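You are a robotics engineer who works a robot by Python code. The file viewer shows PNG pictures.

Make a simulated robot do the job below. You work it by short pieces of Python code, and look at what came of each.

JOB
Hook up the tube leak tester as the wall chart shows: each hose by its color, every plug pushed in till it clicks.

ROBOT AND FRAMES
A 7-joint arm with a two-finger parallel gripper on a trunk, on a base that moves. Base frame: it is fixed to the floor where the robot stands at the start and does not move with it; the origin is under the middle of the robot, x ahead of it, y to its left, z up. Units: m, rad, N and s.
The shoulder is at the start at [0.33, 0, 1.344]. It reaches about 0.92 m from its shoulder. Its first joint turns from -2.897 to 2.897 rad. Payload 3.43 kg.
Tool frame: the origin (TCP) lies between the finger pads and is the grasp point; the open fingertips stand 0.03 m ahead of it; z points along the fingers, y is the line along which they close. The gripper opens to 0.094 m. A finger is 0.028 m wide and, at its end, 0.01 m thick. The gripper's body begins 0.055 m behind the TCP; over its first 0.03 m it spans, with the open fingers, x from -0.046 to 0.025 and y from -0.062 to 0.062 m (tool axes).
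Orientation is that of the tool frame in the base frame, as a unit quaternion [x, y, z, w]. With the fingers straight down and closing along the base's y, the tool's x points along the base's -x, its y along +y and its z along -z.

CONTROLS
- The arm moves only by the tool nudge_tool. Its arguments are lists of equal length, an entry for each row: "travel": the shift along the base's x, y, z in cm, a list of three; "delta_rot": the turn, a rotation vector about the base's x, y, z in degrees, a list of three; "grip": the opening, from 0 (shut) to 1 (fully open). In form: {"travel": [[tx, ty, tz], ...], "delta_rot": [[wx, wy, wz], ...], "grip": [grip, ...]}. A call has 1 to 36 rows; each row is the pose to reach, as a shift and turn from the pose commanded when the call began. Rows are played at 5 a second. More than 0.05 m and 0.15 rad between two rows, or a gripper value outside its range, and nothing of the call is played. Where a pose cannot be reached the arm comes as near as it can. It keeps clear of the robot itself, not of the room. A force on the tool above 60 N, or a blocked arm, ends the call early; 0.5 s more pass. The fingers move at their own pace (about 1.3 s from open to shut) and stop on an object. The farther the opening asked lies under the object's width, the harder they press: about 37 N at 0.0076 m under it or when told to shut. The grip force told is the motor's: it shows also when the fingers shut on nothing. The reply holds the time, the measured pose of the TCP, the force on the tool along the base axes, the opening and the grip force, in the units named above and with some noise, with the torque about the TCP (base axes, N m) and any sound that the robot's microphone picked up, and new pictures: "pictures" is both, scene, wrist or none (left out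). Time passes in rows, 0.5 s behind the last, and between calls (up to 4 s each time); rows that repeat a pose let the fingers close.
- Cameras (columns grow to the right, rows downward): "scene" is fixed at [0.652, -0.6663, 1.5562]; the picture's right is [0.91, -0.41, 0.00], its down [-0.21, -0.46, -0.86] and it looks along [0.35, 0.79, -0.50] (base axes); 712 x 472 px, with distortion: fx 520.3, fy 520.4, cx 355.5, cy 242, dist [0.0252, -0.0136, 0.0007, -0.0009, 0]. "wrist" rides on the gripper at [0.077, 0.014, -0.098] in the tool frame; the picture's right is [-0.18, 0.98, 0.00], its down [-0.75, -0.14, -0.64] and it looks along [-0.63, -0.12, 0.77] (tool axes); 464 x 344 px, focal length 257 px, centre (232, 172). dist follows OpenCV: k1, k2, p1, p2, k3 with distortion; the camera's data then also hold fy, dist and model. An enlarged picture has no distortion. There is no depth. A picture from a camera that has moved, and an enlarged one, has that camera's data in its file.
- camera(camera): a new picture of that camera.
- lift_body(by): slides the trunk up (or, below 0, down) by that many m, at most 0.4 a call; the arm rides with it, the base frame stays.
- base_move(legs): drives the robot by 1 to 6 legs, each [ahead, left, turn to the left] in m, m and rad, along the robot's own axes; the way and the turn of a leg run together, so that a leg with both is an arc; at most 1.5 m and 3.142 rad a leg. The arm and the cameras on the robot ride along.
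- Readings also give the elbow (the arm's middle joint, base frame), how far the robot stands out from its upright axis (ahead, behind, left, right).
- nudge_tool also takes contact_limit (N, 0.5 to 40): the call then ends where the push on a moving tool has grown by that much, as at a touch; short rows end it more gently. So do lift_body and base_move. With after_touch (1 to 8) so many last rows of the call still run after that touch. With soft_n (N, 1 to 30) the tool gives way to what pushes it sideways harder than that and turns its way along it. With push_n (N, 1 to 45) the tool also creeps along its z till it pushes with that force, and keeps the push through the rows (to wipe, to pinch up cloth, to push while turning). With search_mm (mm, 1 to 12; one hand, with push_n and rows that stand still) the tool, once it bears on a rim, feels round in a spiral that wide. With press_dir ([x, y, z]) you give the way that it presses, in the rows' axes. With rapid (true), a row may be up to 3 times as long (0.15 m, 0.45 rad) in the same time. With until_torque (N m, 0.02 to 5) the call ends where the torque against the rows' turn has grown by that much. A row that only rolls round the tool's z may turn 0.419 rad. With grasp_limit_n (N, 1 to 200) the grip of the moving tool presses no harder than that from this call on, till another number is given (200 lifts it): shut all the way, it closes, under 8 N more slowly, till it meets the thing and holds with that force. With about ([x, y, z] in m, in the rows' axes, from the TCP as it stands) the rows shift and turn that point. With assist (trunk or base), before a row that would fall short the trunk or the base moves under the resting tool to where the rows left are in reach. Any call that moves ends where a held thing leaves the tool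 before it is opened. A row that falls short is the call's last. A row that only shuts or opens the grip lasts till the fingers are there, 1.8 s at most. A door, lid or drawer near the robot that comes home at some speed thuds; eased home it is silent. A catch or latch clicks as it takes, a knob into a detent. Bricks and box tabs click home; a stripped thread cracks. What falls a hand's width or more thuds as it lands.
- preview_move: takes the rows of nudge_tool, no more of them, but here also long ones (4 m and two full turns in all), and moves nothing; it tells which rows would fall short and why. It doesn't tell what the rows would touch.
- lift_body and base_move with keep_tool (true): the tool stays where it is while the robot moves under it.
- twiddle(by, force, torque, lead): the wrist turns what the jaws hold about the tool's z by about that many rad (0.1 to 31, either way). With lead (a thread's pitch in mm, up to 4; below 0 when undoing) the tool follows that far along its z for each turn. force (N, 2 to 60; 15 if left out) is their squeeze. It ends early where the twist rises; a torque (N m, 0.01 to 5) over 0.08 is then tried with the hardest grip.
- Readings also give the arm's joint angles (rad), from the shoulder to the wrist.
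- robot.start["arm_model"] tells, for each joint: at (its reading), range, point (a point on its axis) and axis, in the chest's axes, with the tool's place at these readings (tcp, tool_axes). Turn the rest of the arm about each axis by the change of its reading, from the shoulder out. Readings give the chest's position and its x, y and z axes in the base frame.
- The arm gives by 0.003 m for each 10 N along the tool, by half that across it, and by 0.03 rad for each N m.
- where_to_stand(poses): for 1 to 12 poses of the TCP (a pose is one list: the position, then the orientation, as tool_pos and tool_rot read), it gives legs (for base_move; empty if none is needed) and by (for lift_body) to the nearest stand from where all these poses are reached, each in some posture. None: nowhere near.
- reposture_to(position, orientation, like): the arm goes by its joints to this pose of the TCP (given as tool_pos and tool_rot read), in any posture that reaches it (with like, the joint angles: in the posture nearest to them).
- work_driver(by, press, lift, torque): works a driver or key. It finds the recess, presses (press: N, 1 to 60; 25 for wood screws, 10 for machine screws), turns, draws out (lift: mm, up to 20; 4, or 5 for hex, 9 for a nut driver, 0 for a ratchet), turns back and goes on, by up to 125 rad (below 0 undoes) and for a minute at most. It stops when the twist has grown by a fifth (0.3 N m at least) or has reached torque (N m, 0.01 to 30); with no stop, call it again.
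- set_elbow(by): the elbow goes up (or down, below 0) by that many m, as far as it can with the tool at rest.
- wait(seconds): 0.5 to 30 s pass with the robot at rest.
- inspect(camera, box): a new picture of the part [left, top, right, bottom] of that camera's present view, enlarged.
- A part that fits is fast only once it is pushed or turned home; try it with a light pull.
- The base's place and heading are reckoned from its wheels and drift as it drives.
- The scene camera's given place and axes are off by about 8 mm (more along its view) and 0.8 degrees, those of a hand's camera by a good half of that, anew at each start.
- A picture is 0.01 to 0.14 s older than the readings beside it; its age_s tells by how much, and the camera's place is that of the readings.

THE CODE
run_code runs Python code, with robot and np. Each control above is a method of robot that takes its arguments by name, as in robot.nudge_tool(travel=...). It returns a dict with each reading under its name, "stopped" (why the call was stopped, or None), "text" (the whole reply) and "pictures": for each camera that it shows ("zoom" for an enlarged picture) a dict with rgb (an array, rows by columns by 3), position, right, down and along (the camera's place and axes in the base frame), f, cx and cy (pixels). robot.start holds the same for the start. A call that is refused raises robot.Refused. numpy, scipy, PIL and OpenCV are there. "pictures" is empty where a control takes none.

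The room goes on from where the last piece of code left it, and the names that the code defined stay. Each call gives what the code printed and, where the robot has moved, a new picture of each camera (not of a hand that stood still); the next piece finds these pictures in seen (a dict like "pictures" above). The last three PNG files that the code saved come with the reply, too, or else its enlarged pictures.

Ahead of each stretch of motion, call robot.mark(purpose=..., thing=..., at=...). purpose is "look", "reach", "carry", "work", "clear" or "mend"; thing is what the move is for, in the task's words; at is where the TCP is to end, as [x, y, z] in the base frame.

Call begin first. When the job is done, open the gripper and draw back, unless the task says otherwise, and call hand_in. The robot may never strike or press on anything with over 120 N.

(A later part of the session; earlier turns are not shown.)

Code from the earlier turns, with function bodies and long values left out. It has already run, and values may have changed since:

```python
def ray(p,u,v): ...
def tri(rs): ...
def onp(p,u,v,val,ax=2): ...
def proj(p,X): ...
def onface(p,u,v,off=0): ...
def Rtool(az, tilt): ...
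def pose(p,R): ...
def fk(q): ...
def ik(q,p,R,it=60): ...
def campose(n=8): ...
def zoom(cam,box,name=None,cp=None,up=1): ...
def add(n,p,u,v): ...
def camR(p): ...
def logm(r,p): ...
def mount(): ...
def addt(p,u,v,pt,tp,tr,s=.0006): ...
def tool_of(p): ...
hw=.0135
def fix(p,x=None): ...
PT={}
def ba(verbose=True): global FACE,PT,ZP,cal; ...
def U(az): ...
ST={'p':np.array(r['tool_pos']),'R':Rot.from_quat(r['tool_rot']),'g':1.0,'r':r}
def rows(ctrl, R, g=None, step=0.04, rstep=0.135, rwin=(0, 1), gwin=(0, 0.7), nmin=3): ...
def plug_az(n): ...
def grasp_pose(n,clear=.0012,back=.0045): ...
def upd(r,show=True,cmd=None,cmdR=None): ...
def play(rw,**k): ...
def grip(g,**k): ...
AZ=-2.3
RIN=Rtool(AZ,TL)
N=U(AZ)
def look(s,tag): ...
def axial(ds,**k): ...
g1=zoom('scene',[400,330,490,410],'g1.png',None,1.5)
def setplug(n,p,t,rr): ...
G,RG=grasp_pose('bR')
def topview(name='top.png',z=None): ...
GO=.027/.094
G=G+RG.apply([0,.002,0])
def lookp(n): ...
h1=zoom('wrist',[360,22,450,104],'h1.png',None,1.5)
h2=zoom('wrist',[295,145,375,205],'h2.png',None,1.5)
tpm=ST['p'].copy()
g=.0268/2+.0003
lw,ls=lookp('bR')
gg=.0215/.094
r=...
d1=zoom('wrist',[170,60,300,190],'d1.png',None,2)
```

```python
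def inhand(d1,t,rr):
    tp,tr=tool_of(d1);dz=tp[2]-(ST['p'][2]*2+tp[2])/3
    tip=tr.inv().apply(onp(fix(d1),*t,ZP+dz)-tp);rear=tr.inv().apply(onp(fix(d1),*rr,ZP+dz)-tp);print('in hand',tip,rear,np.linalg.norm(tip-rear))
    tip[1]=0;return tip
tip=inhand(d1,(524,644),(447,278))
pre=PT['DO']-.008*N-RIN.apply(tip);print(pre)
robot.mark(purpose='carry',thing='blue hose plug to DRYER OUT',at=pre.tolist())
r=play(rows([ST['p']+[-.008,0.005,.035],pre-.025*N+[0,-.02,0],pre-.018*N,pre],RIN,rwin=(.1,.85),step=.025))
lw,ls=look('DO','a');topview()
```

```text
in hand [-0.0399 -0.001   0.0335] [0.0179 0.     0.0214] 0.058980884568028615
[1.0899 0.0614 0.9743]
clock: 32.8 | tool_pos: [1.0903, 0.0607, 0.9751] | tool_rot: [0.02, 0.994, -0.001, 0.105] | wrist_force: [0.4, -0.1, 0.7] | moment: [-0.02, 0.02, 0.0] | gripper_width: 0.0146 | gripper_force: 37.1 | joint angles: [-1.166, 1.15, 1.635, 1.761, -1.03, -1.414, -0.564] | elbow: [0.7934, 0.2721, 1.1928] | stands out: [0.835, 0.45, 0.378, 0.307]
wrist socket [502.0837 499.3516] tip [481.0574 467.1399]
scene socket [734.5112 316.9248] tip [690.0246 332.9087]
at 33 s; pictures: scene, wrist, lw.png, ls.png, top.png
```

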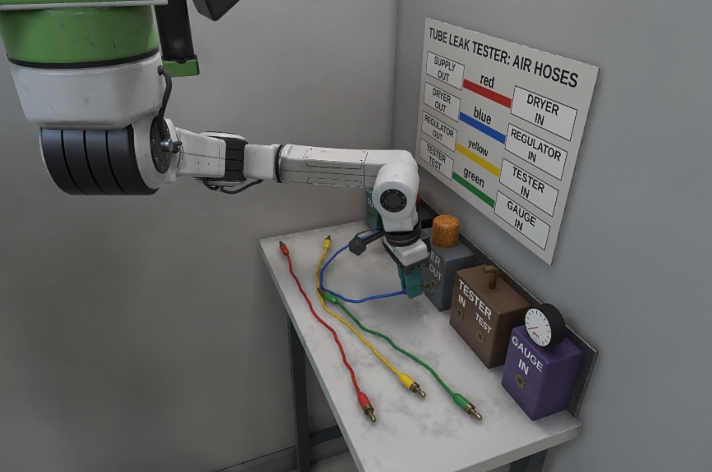

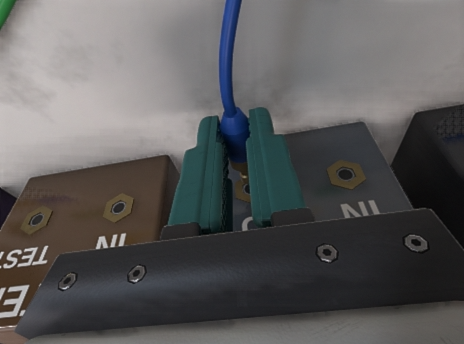

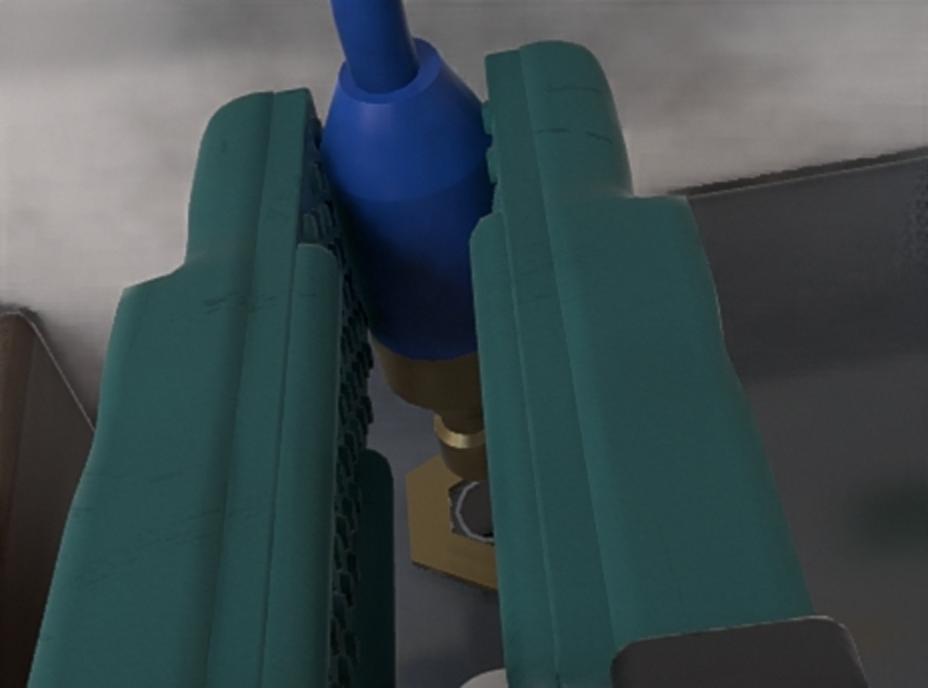

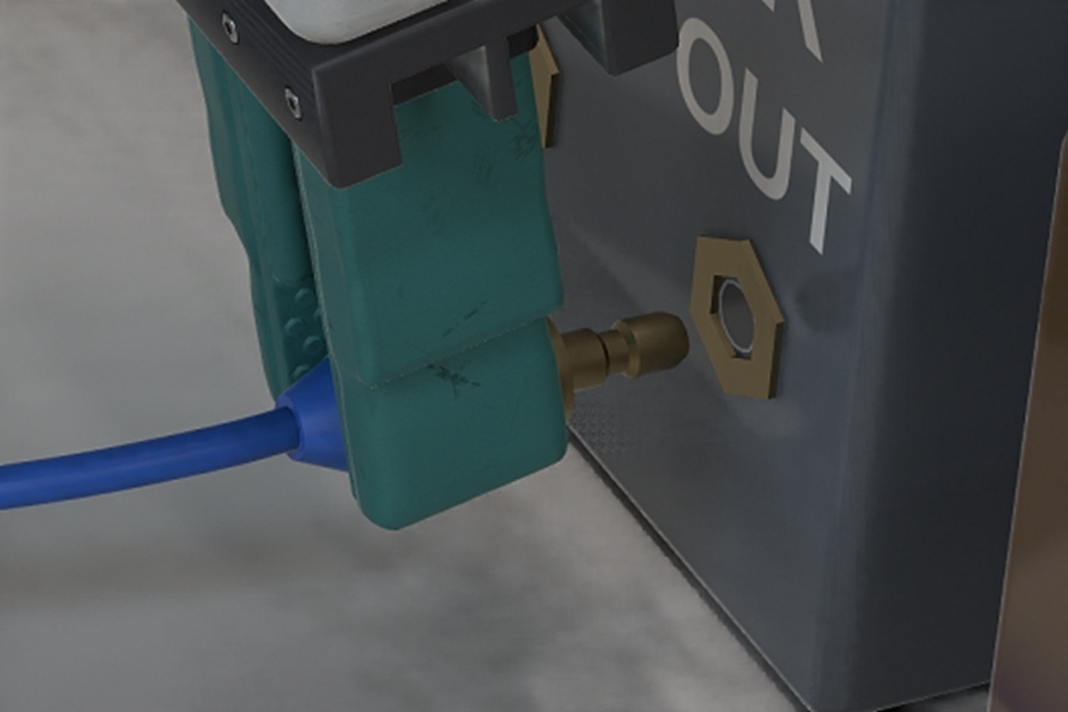

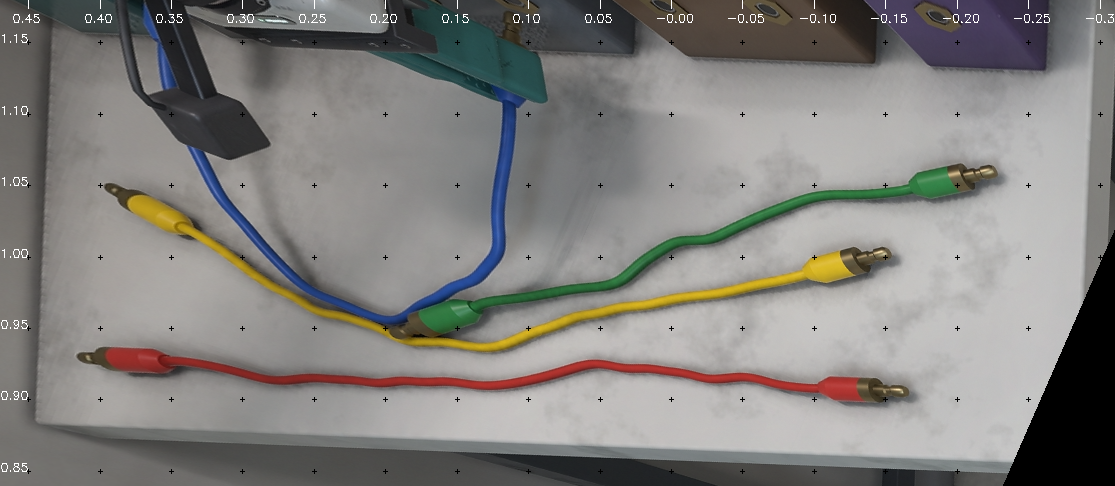

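```python
def offset(tw,ts,sw,ss,rw=None,rs=None):
    T_=tri([ray(fix(lw),*tw),ray(fix(ls),*ts)]);S_=tri([ray(fix(lw),*sw),ray(fix(ls),*ss)])
    d=S_[0]-T_[0];print('tip',T_,'sock',S_,'d',d,'lat',d-(d@N)*N)
    if rw is not None:
        a=T_[0]-tri([ray(fix(lw),*rw),ray(fix(ls),*rs)])[0];print('axis',a,np.degrees(np.arctan2(a[1],a[0])),np.degrees(np.arctan2(a[2],a[0])))
    return d
def insert(d,what,extra=.0262):
    lat=d-(d@N)*N;tgt=ST['p']+d+extra*N
    robot.mark(purpose='work',thing=what,at=(ST['p']+d+.021*N).tolist())
    r=play(rows([ST['p']+lat+.002*N,ST['p']+lat+.004*N,tgt],ST['R'],step=.004),contact_limit=28)
    if 'snap' in r['text'] and r['stopped'] is None:
        f=-np.array(r['wrist_force'])@N;b=(f+5)/2900
        r=axial([-b/3,-2*b/3,-b])
    return r
d=offset((473,468),(683,336),(492,505),(736,317),(386,70),(290,428))
add('DO',lw,492,505)
if np.linalg.norm(d-(d@N)*N)<.003:
    r=insert(d,'blue hose plug into DRYER OUT')
    lw,ls=look('DO','a');topview()
```

```text
tip (array([1.1345, 0.0572, 0.9509]), [0.00022782033056387933, 0.000227820330563608]) sock (array([1.1432, 0.058 , 0.9508]), [1.068781540697787e-05, 1.0687815407077576e-05]) d [ 0.0087  0.0009 -0.0001] lat [ 0.      0.0012 -0.0001]
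axis [ 0.0581 -0.0032  0.0006] -3.1512390710187326 0.5951023427871028
clock: 35.3 | tool_pos: [1.1224, 0.0601, 0.9751] | tool_rot: [0.021, 0.995, -0.003, 0.101] | wrist_force: [-13.4, -1.8, 3.4] | moment: [-0.03, 0.1, -0.05] | gripper_width: 0.0146 | gripper_force: 37.3 | joint angles: [-1.091, 1.15, 1.59, 1.644, -1.052, -1.407, -0.517] | elbow: [0.8153, 0.2608, 1.193] | stands out: [0.863, 0.45, 0.364, 0.307] | heard: snap
clock: 36.2 | tool_pos: [1.1221, 0.0601, 0.9747] | tool_rot: [0.02, 0.994, -0.003, 0.107] | wrist_force: [4.4, -2.6, -0.2] | moment: [-0.06, -0.11, -0.08] | gripper_width: 0.0146 | gripper_force: 36.7 | joint angles: [-1.1, 1.148, 1.592, 1.656, -1.044, -1.4, -0.52] | elbow: [0.814, 0.2606, 1.1919] | stands out: [0.86, 0.449, 0.366, 0.307]
wrist socket [446.6062 339.568 ] tip [480.6768 467.4091]
scene socket [734.5112 316.9248] tip [879.2155 275.2604]
at 36 s; pictures: scene, wrist, lw.png, ls.png, top.png
```

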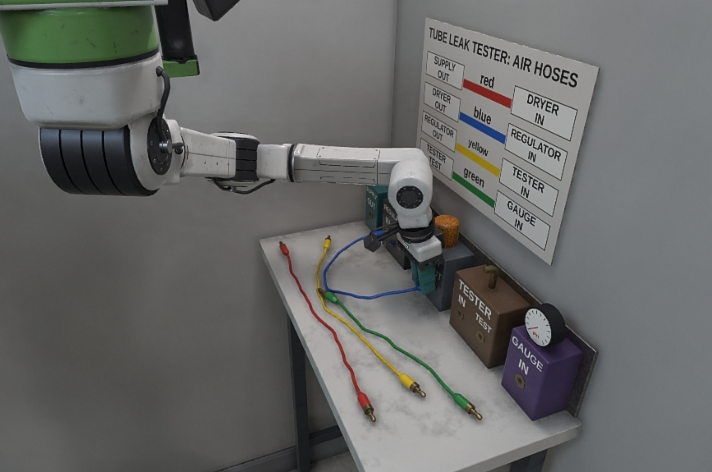

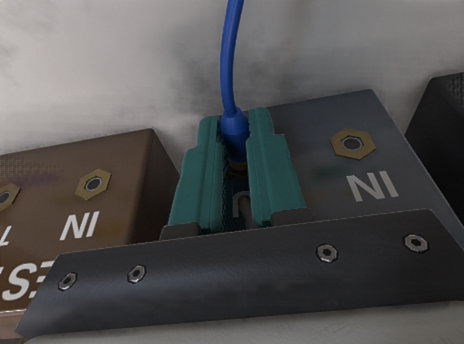

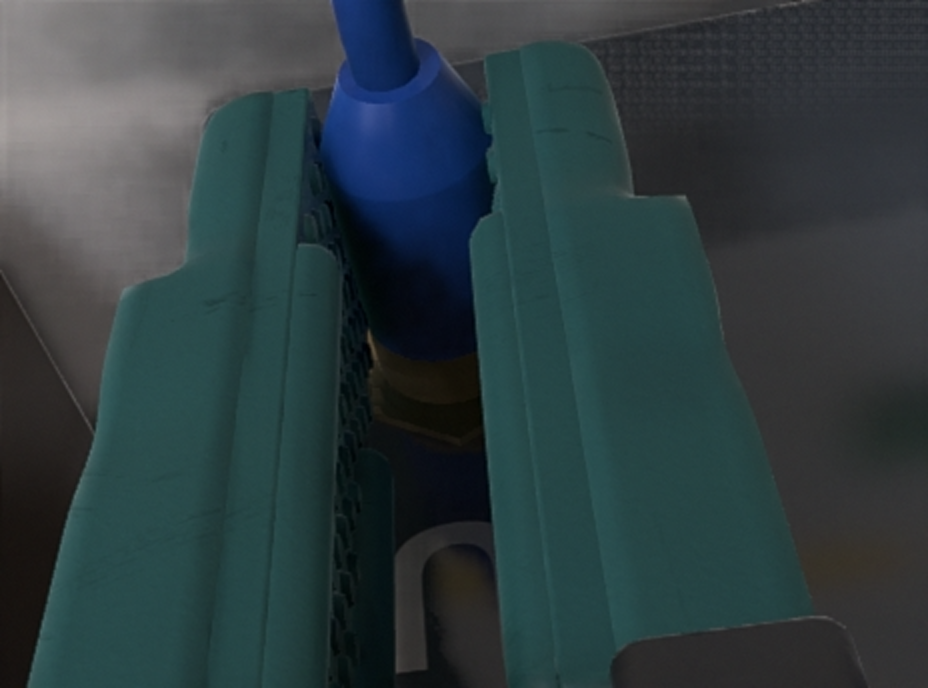

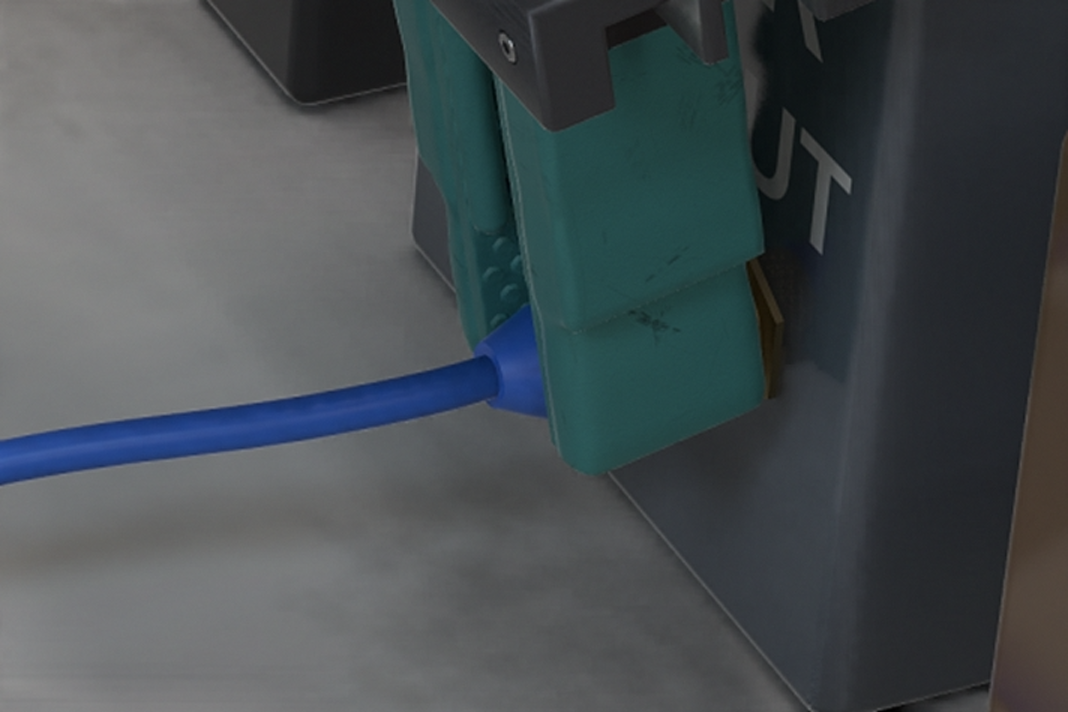

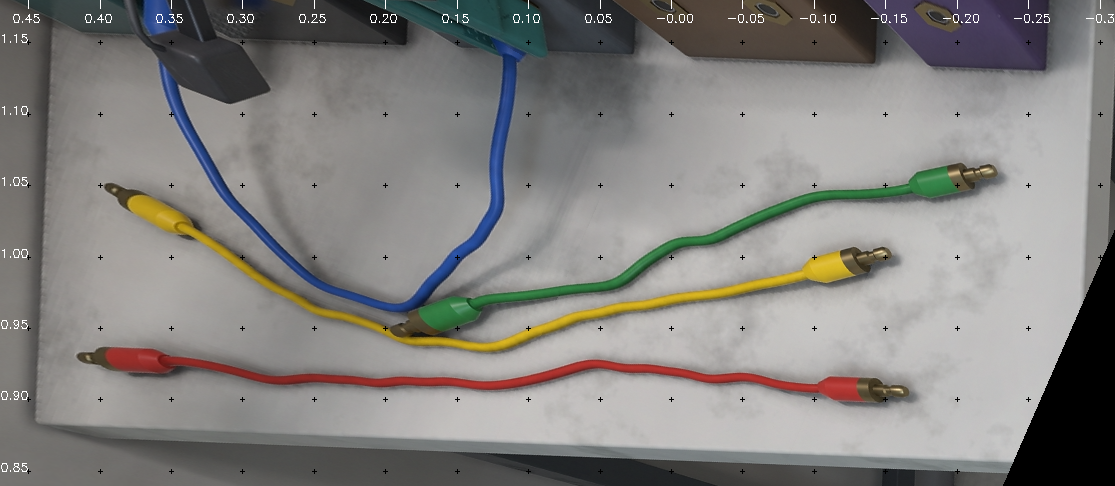

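```python
ba(False);ZTAB=ZP-.008
g1=zoom('scene',[425,375,510,435],'g1.png',None,1.5)
g2=zoom('scene',[500,295,590,365],'g2.png',None,1.5)
```

```text
cost 16.134572465351454 cal [-0.0034 -0.0058  0.0091 -0.0109 -0.     -0.0077 -0.0031  0.      0.004   0.0052  0.0013  0.007 ] 
zp,zs,face [0.9085 0.9498 1.1416 0.039 ] [0.0006 0.0005 0.0005 0.0017] 2.2323825269878967
  tres [ 0.    -0.055  0.029] scene [-0.5 -1.2]
  tres [0.0135 0.0288 0.0297] scene [ 1.1 -0.4]
at 36 s; pictures: g1.png, g2.png
```

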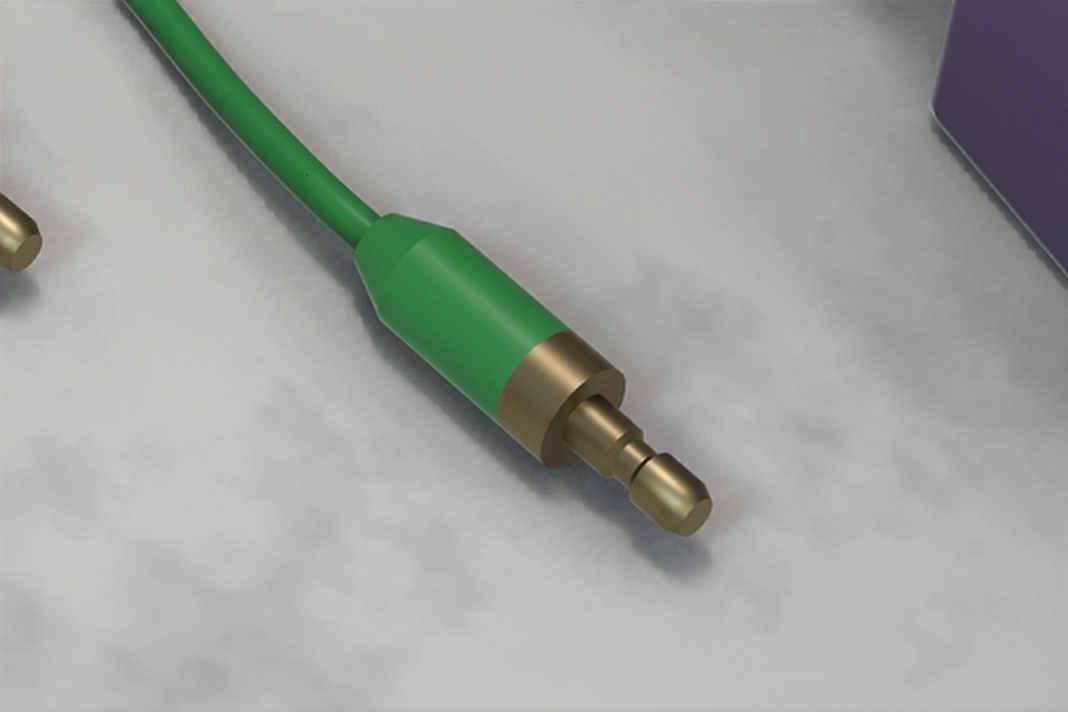

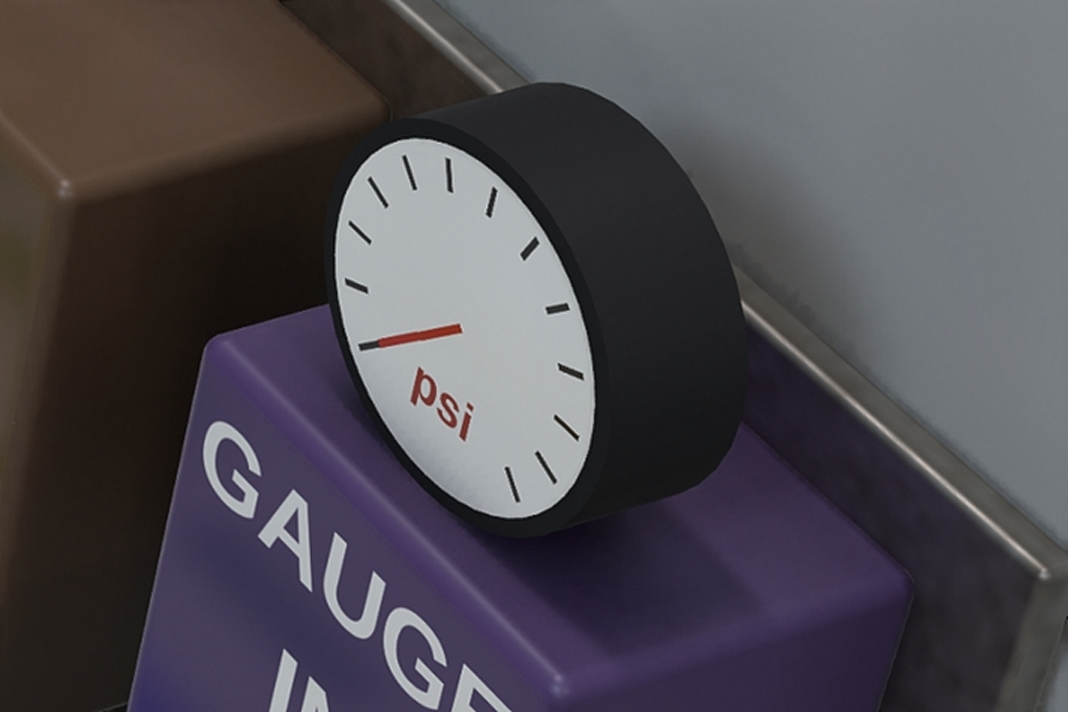

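```python
print('dial centre',onp(fix(g2),461,329,PT['GI'][1]-.001,1),'GI',PT['GI'],'hand front',PT['GI']-.021*N+[0,0,.025]+RIN.apply([-.047,0,-.072]))
setplug('gR',g1,(698,518),(376,240))
def release(what,g=GO):
    robot.mark(purpose='clear',thing=what,at=ST['p'].tolist());return grip(g)
GO=.03/.094
r=release('blue hose plug in DRYER OUT',GO)
G,RG=grasp_pose('gR',clear=.001,back=.005);pre=G+[0,0,.024];print(G)
robot.mark(purpose='reach',thing='green hose, right plug',at=G.tolist())
p=ST['p']
r=play(rows([p+[-.012,0,.05],p+[-.07,-.02,.07],pre+[-.005,0.01,.09],pre],RG,rwin=(.15,.92)))
lw,ls=lookp('gR')
```

```text
dial centre [ 1.1429 -0.2197  1.0558] GI [ 1.1331 -0.2187  0.9498] hand front [ 1.1431 -0.2191  1.055 ]
gR [ 1.0592 -0.2289  0.9085] [ 1.0469 -0.1719  0.9085] 0.05833443396456246 -77.77807697381871
clock: 37.4 | tool_pos: [1.1202, 0.0615, 0.9751] | tool_rot: [0.02, 0.994, -0.003, 0.107] | wrist_force: [0.6, -0.6, -0.5] | mean force: [0.71, -0.63, -1.12] | moment: [0.0, -0.01, 0.01] | gripper_width: 0.0298 | gripper_force: 0.1 | joint angles: [-1.1, 1.147, 1.59, 1.655, -1.044, -1.401, -0.517] | elbow: [0.8148, 0.2621, 1.1924] | stands out: [0.86, 0.45, 0.366, 0.307]
[ 1.0498 -0.1853  0.9337]
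clock: 41.1 | tool_pos: [1.0478, -0.1834, 0.9563] | tool_rot: [0.622, 0.776, -0.063, 0.078] | wrist_force: [0.0, -0.4, 0.2] | moment: [-0.03, -0.01, -0.03] | gripper_width: 0.0298 | gripper_force: 0.2 | joint angles: [-0.679, 1.143, 1.703, 1.723, -1.183, -1.321, 0.283] | elbow: [0.9108, 0.1575, 1.1867] | stands out: [0.847, 0.45, 0.303, 0.307]
wrist tip [528.8336 544.4878] rear [454.7129 176.3962]
scene tip [681.9642 551.5339] rear [380.7263 291.4827]
tool by cam [ 1.0479 -0.1844  0.9547] est [ 1.0491 -0.1847  0.9572]
at 41 s; pictures: scene, wrist, lw.png, ls.png
```

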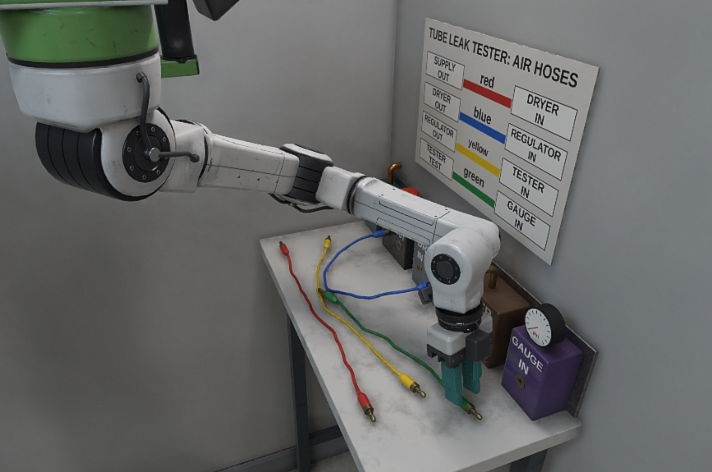

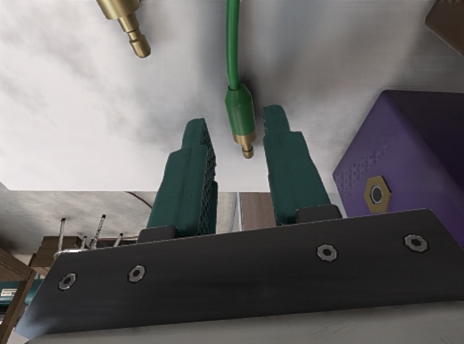

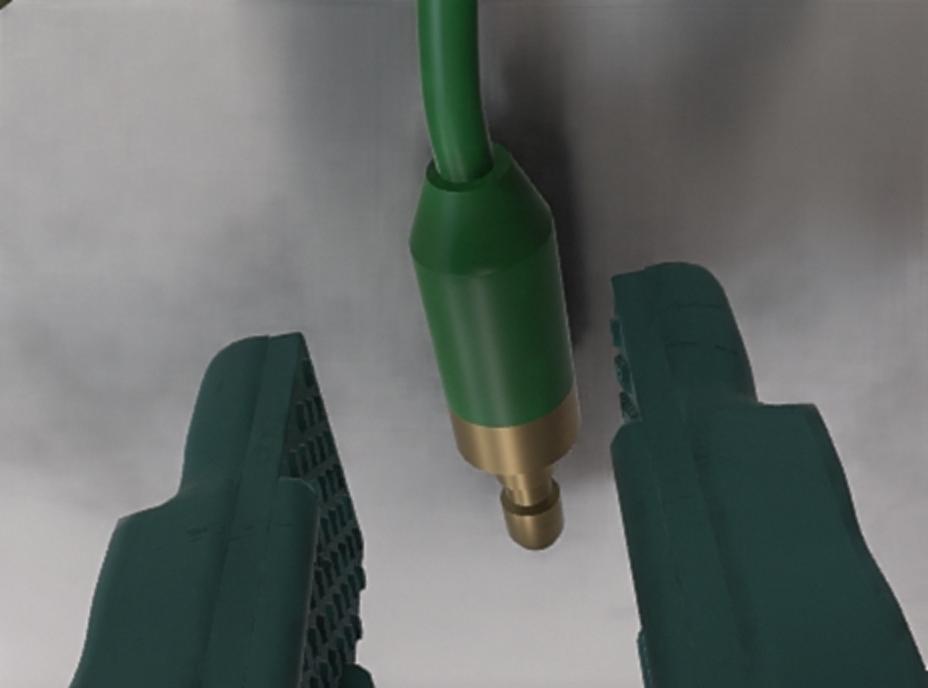

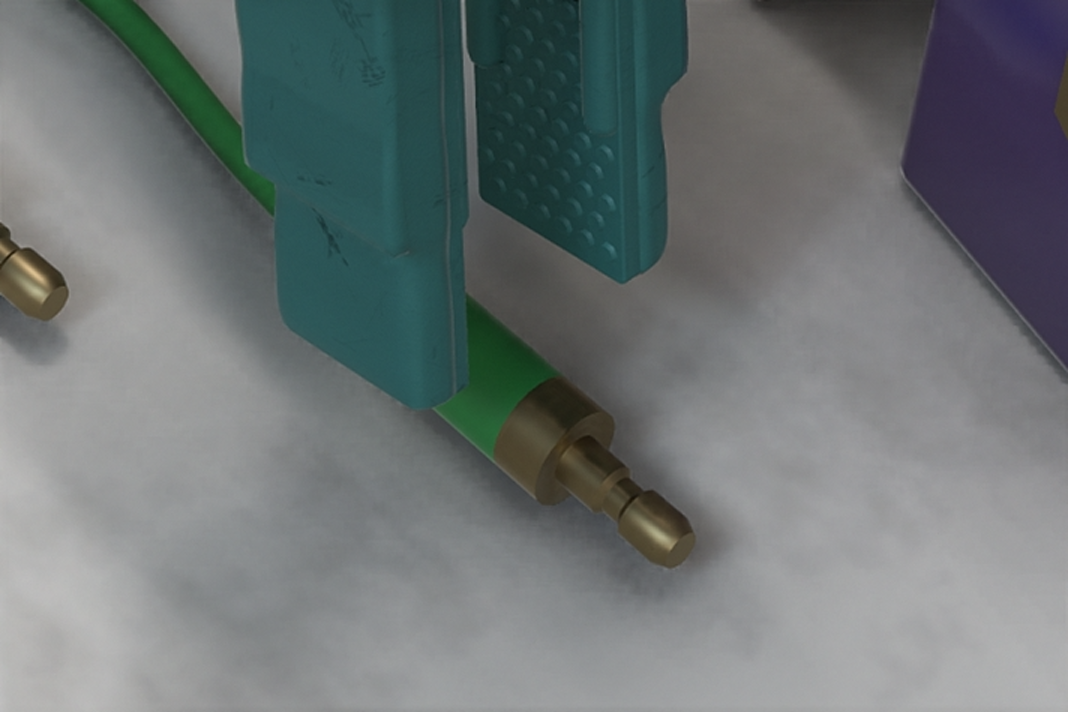

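```python
def fuse(p):
    ST['p']=(ST['p']+tool_of(p)[0]+np.array(ST['r']['tool_pos']))/3;ST['n']=3;print('fused',ST['p'])
fuse(lw)
h1=zoom('wrist',[338,165,418,225],'h1.png',None,1.5);print(proj(fix(h1),PT['GI']))
TL=16;G,RG=grasp_pose('gR',clear=.001,back=.0045);print(G)
def godown(G,RG,what):
    robot.mark(purpose='reach',thing=what,at=G.tolist())
    r=play(rows([G+[0,0,.015],G],RG,step=.01),contact_limit=6)
    if r['stopped'] is None:r=grip(0)
    return r,zoom('wrist',[170,60,300,190],'d1.png',None,2)
r,d1=godown(G,RG,'green hose, right plug')
```

```text
fused [ 1.0483 -0.1842  0.9561]
[320.4834 266.9685]
[ 1.0495 -0.184   0.9342]
clock: 42.4 | tool_pos: [1.0497, -0.1839, 0.9349] | tool_rot: [0.622, 0.771, -0.085, 0.106] | wrist_force: [-0.6, 0.3, -0.7] | moment: [-0.01, 0.01, -0.02] | gripper_width: 0.0298 | gripper_force: 0.1 | joint angles: [-0.723, 1.101, 1.731, 1.703, -1.173, -1.229, 0.346] | elbow: [0.8976, 0.1649, 1.1692] | stands out: [0.845, 0.45, 0.303, 0.307]
clock: 43.4 | tool_pos: [1.05, -0.1836, 0.9344] | tool_rot: [0.622, 0.77, -0.089, 0.108] | wrist_force: [0.0, 0.0, -0.5] | mean force: [-0.12, -0.31, 0.03] | moment: [-0.03, 0.0, 0.0] | gripper_width: 0.0146 | gripper_force: 37.0 | joint angles: [-0.726, 1.098, 1.731, 1.698, -1.18, -1.225, 0.354] | elbow: [0.8952, 0.1651, 1.173] | stands out: [0.846, 0.45, 0.303, 0.307]
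at 43 s; pictures: scene, wrist, h1.png, d1.png
```

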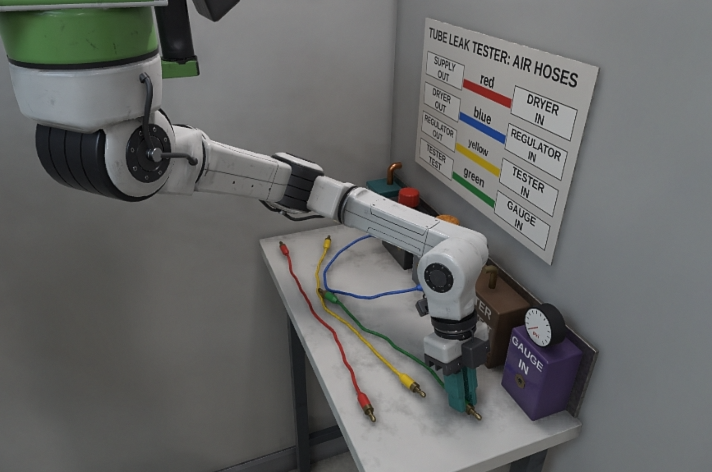

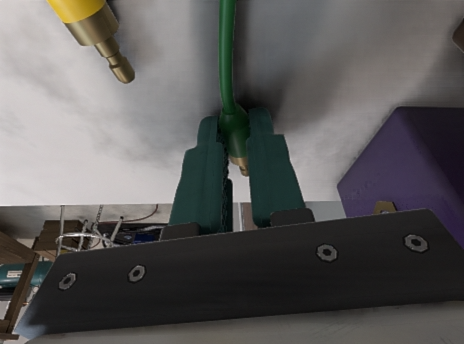

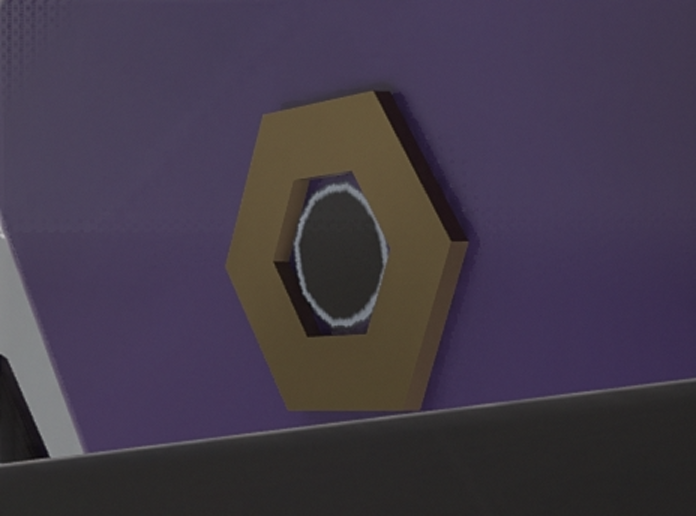

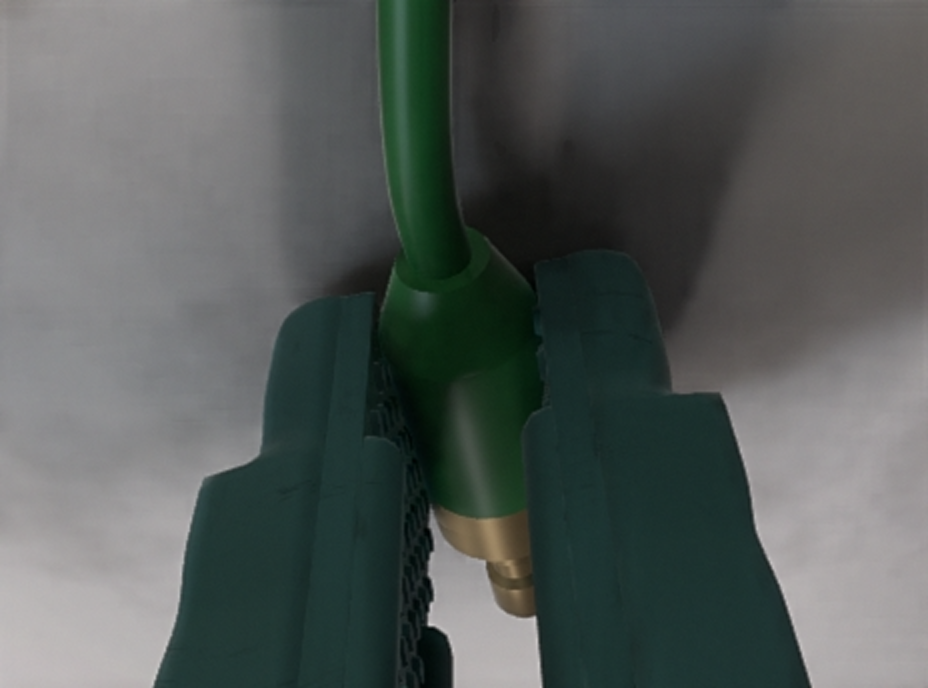

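```python
add('GI',h1,330,256);ba(False);ZTAB=ZP-.008
tip=inhand(d1,(518,605),(442,260))
RIN=Rtool(AZ,TL)
pre=PT['GI']-.008*N-RIN.apply(tip);print(pre)
robot.mark(purpose='carry',thing='green hose plug to GAUGE IN',at=pre.tolist())
r=play(rows([ST['p']+[0,-.01,.03],pre-.02*N+[0,-.004,0],pre],RIN,rwin=(.1,.95),step=.025))
lw,ls=look('GI','a');topview()
```

```text
cost 16.60601699986873 cal [-0.0032 -0.0059  0.0095 -0.0111 -0.0003 -0.0077 -0.0031  0.0001  0.0041  0.0053  0.0014  0.0071] 
zp,zs,face [0.9085 0.9498 1.1417 0.0386] [0.0006 0.0005 0.0004 0.0015] 2.2079690917179673
  tres [ 0.    -0.055  0.029] scene [-0.6 -1.2]
  tres [0.0135 0.0288 0.0297] scene [ 1.1 -0.4]
in hand [-0.0369 -0.001   0.0378] [0.0197 0.0001 0.0215] 0.05886154828009565
[ 1.0795 -0.2159  0.9759]
clock: 46.7 | tool_pos: [1.0775, -0.2157, 0.9769] | tool_rot: [0.021, 0.99, -0.004, 0.14] | wrist_force: [0.0, 0.4, -0.6] | moment: [-0.01, -0.02, -0.01] | gripper_width: 0.0145 | gripper_force: 37.1 | joint angles: [-0.522, 0.988, 1.459, 1.773, -0.759, -1.642, -1.077] | elbow: [0.9183, 0.1025, 1.1442] | stands out: [0.834, 0.45, 0.303, 0.307]
wrist socket [485.7097 461.2575] tip [473.4645 424.9232]
scene socket [783.3969 291.0426] tip [714.7098 312.8038]
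at 48 s; pictures: scene, wrist, lw.png, ls.png, top.png
```

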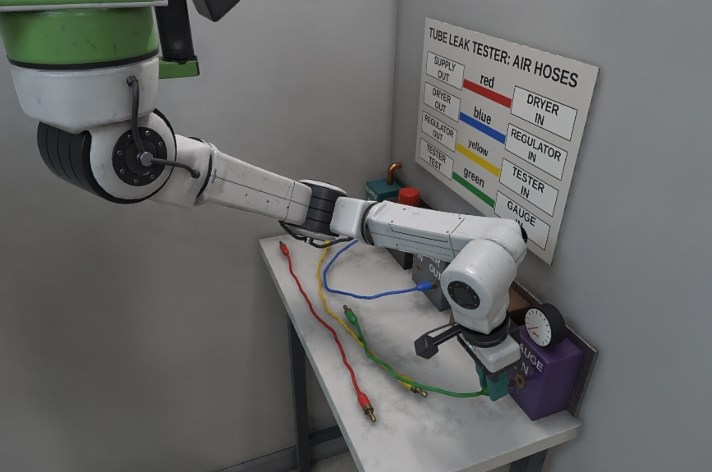

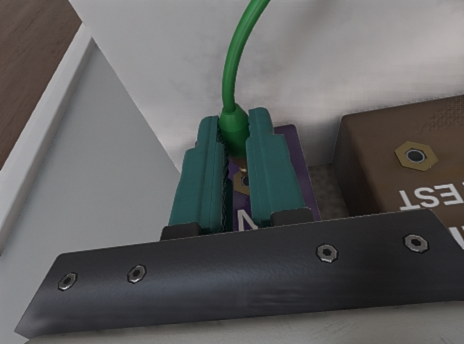

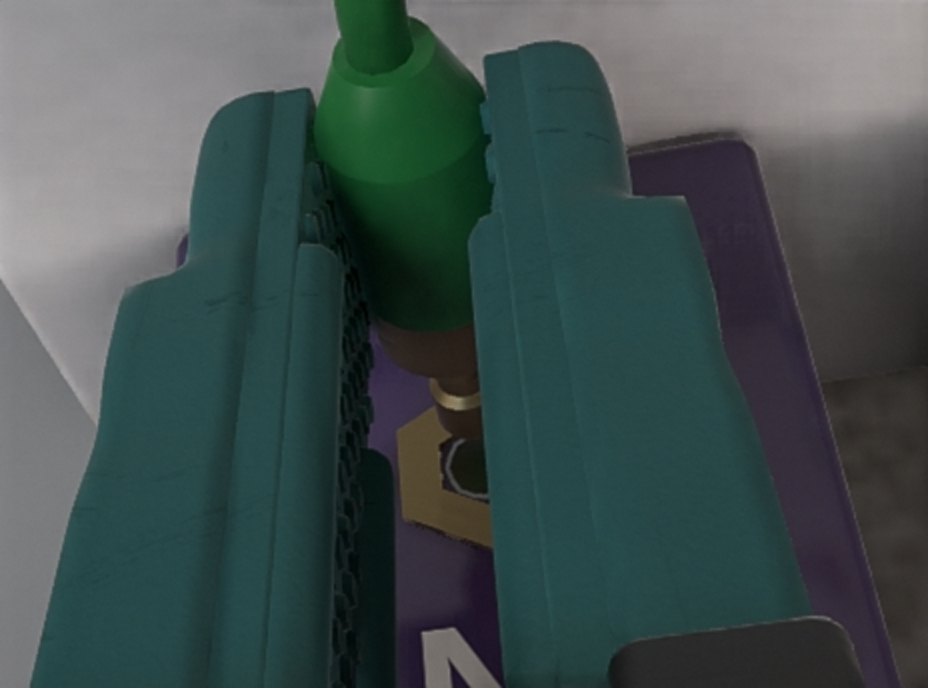

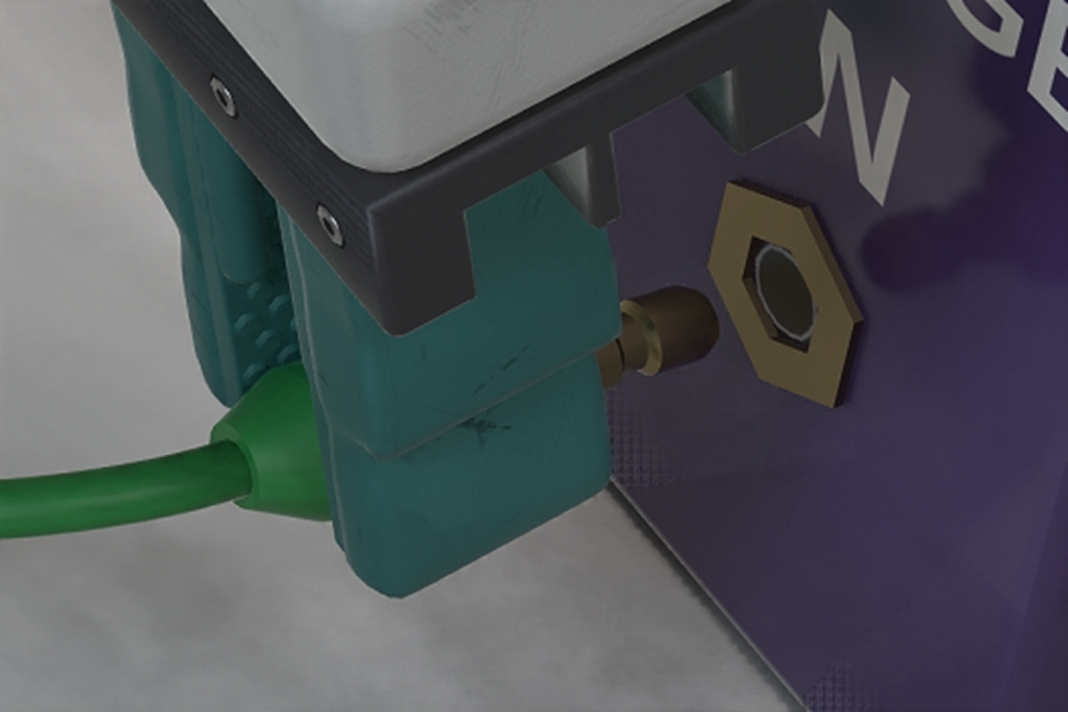

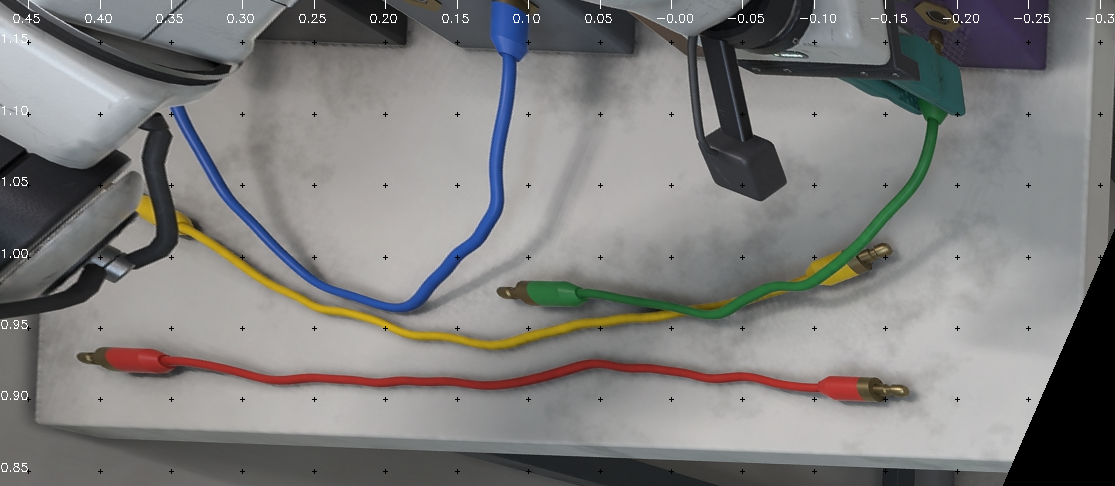

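```python
d=offset((467,426),(707,315),(483,463),(781,293),(380,52),(232,473))
if np.linalg.norm(d-(d@N)*N)<.003:
    r=insert(d,'green hose plug into GAUGE IN')
    lw,ls=look('GI','a');topview()
    g1=zoom('scene',[315,290,395,350],'g1.png',None,1.5)
```

```text
tip (array([ 1.1226, -0.2187,  0.9512]), [5.104312960253651e-05, 5.1043129602736657e-05]) sock (array([ 1.1327, -0.2184,  0.9502]), [9.972616268573397e-05, 9.972616268584787e-05]) d [ 0.0101  0.0002 -0.001 ] lat [ 0.      0.0006 -0.001 ]
axis [ 0.0577 -0.003   0.0013] -2.989204144666796 1.2716039022357573
clock: 50.3 | tool_pos: [1.1099, -0.2182, 0.9771] | tool_rot: [0.019, 0.991, -0.002, 0.135] | wrist_force: [-12.9, 3.0, 3.8] | moment: [0.03, 0.13, 0.02] | gripper_width: 0.0146 | gripper_force: 37.1 | joint angles: [-0.475, 1.012, 1.422, 1.646, -0.785, -1.595, -1.014] | elbow: [0.9277, 0.0905, 1.1542] | stands out: [0.866, 0.45, 0.303, 0.307] | heard: snap
clock: 51.3 | tool_pos: [1.1101, -0.2176, 0.9765] | tool_rot: [0.02, 0.99, -0.004, 0.141] | wrist_force: [3.6, -2.1, 1.7] | moment: [-0.09, -0.16, -0.12] | gripper_width: 0.0146 | gripper_force: 37.2 | joint angles: [-0.483, 1.009, 1.428, 1.662, -0.771, -1.592, -1.019] | elbow: [0.9243, 0.0923, 1.1537] | stands out: [0.863, 0.45, 0.303, 0.307]
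wrist socket [456.0512 309.5795] tip [473.8436 424.6402]
scene socket [783.3969 291.0426] tip [965.6789 243.7121]
at 52 s; pictures: scene, wrist, ls.png, top.png, g1.png
```

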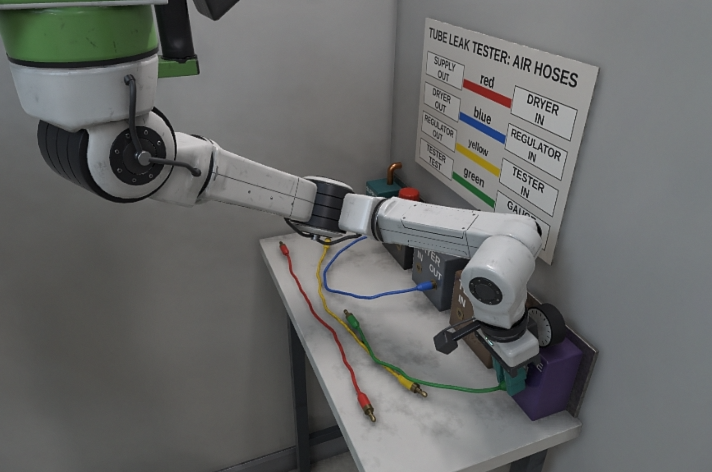

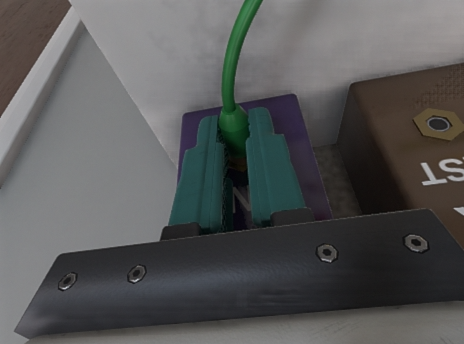

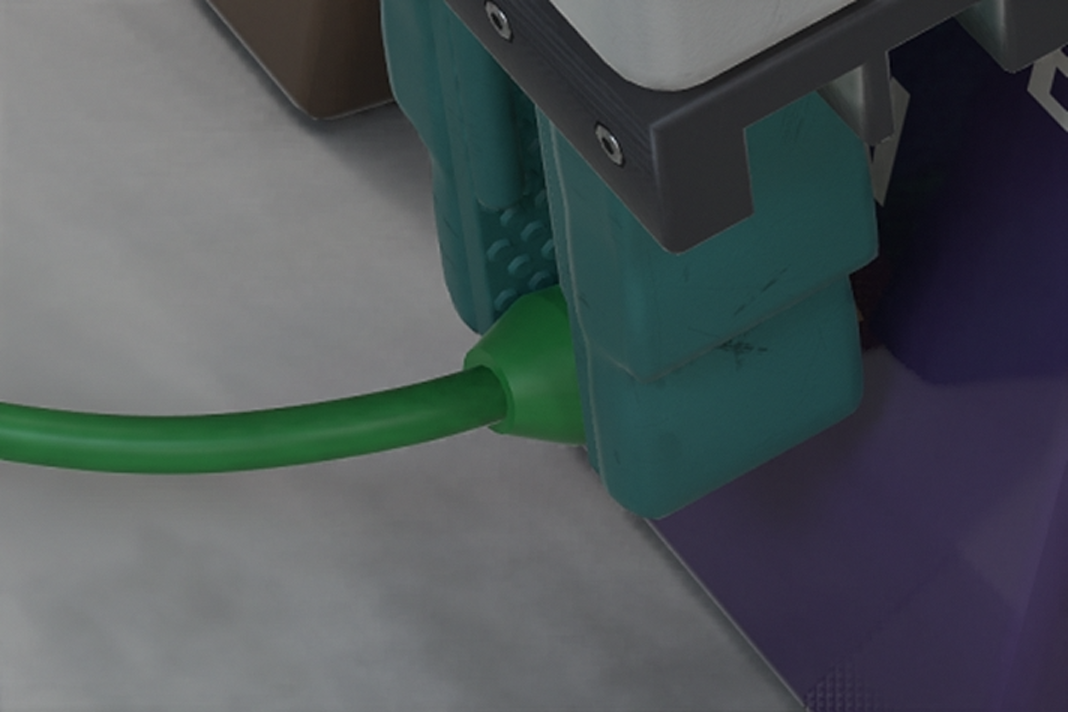

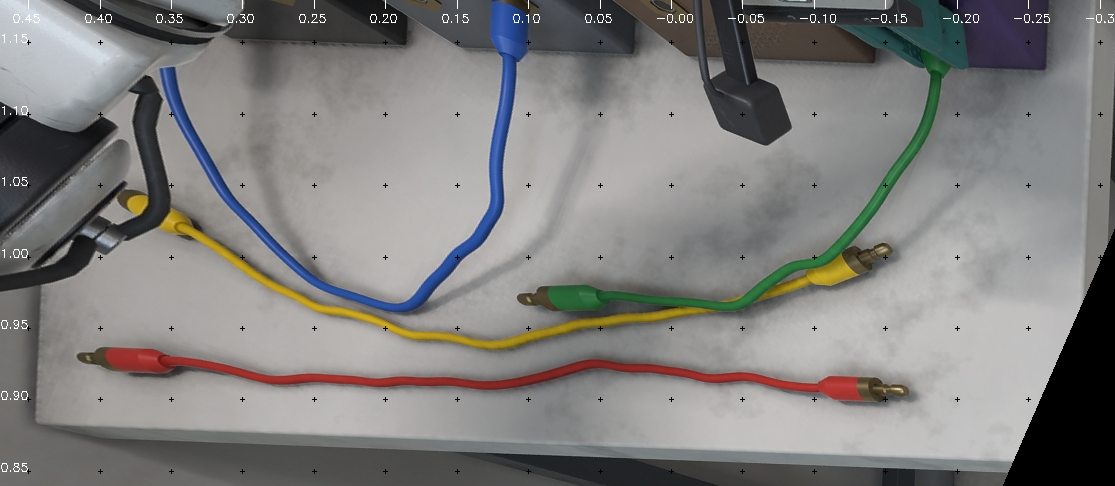

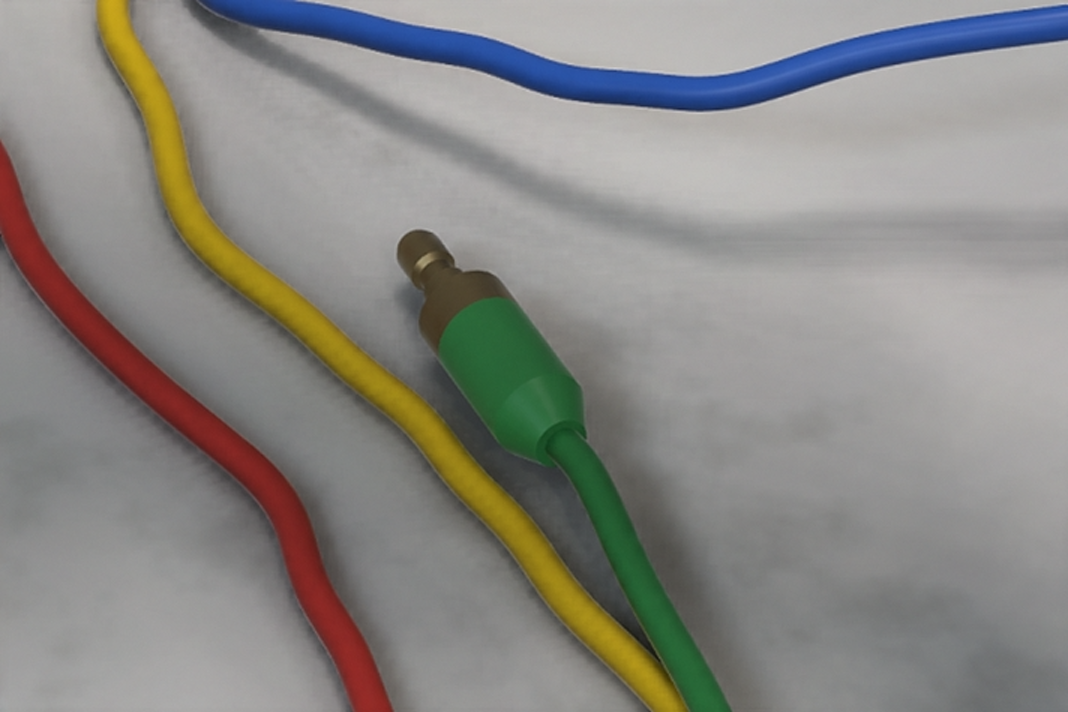

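```python
setplug('gL',g1,(415,243),(563,443))
TL=12;GO=.027/.094
G,RG=grasp_pose('gL',clear=.001,back=.005);print(G)
for q in [(260,285),(340,355),(415,418),(470,485),(520,540)]:print(RG.inv().apply(onp(fix(g1),*q,ZTAB+.0028)-G))
r=release('green hose plug in GAUGE IN',GO)
fuse(robot.camera(camera='wrist')['pictures']['wrist'])
pre=G+[.001,0,.026]
robot.mark(purpose='reach',thing='green hose, left plug',at=G.tolist())
p=ST['p']
r=play(rows([p+[-.015,0,.045],p+[-.08,.01,.06],pre+[.01,-.02,.085],pre],RG,rwin=(.15,.92)))
lw,ls=lookp('gL');fuse(lw)
```

```text
gL [0.969  0.101  0.9085] [0.9709 0.0444 0.9085] 0.05661804319913186 91.93306644750461
[0.9705 0.0573 0.9337]
[-0.0432  0.0254  0.0403]
[-0.0213  0.0208  0.0357]
[-0.002   0.0163  0.0316]
[0.0163 0.0152 0.0277]
[0.0313 0.0137 0.0245]
clock: 52.7 | tool_pos: [1.1105, -0.2174, 0.9762] | tool_rot: [0.02, 0.99, -0.005, 0.141] | wrist_force: [0.1, -1.5, 0.3] | mean force: [-0.74, -0.08, -0.44] | moment: [-0.03, 0.01, -0.01] | gripper_width: 0.0268 | gripper_force: 0.0 | joint angles: [-0.483, 1.007, 1.426, 1.66, -0.771, -1.588, -1.014] | elbow: [0.9252, 0.0908, 1.1527] | stands out: [0.864, 0.45, 0.303, 0.307]
fused [ 1.1104 -0.2177  0.9758]
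clock: 57.5 | tool_pos: [0.9699, 0.0583, 0.9597] | tool_rot: [0.715, -0.691, -0.076, -0.07] | wrist_force: [-0.4, 0.2, -0.1] | moment: [0.01, -0.01, 0.02] | gripper_width: 0.0268 | gripper_force: 0.0 | joint angles: [-1.21, 1.203, 1.826, 2.012, -1.004, -1.676, -2.459] | elbow: [0.78, 0.2848, 1.2049] | stands out: [0.773, 0.45, 0.387, 0.307]
wrist tip [489.9597 502.9512] rear [403.8689 137.4193]
scene tip [466.5989 316.1544] rear [605.1937 503.4318]
tool by cam [0.9678 0.0595 0.9589] est [0.9711 0.0575 0.9597]
fused [0.9696 0.0584 0.9594]
at 57 s; pictures: scene, wrist, lw.png, ls.png
```

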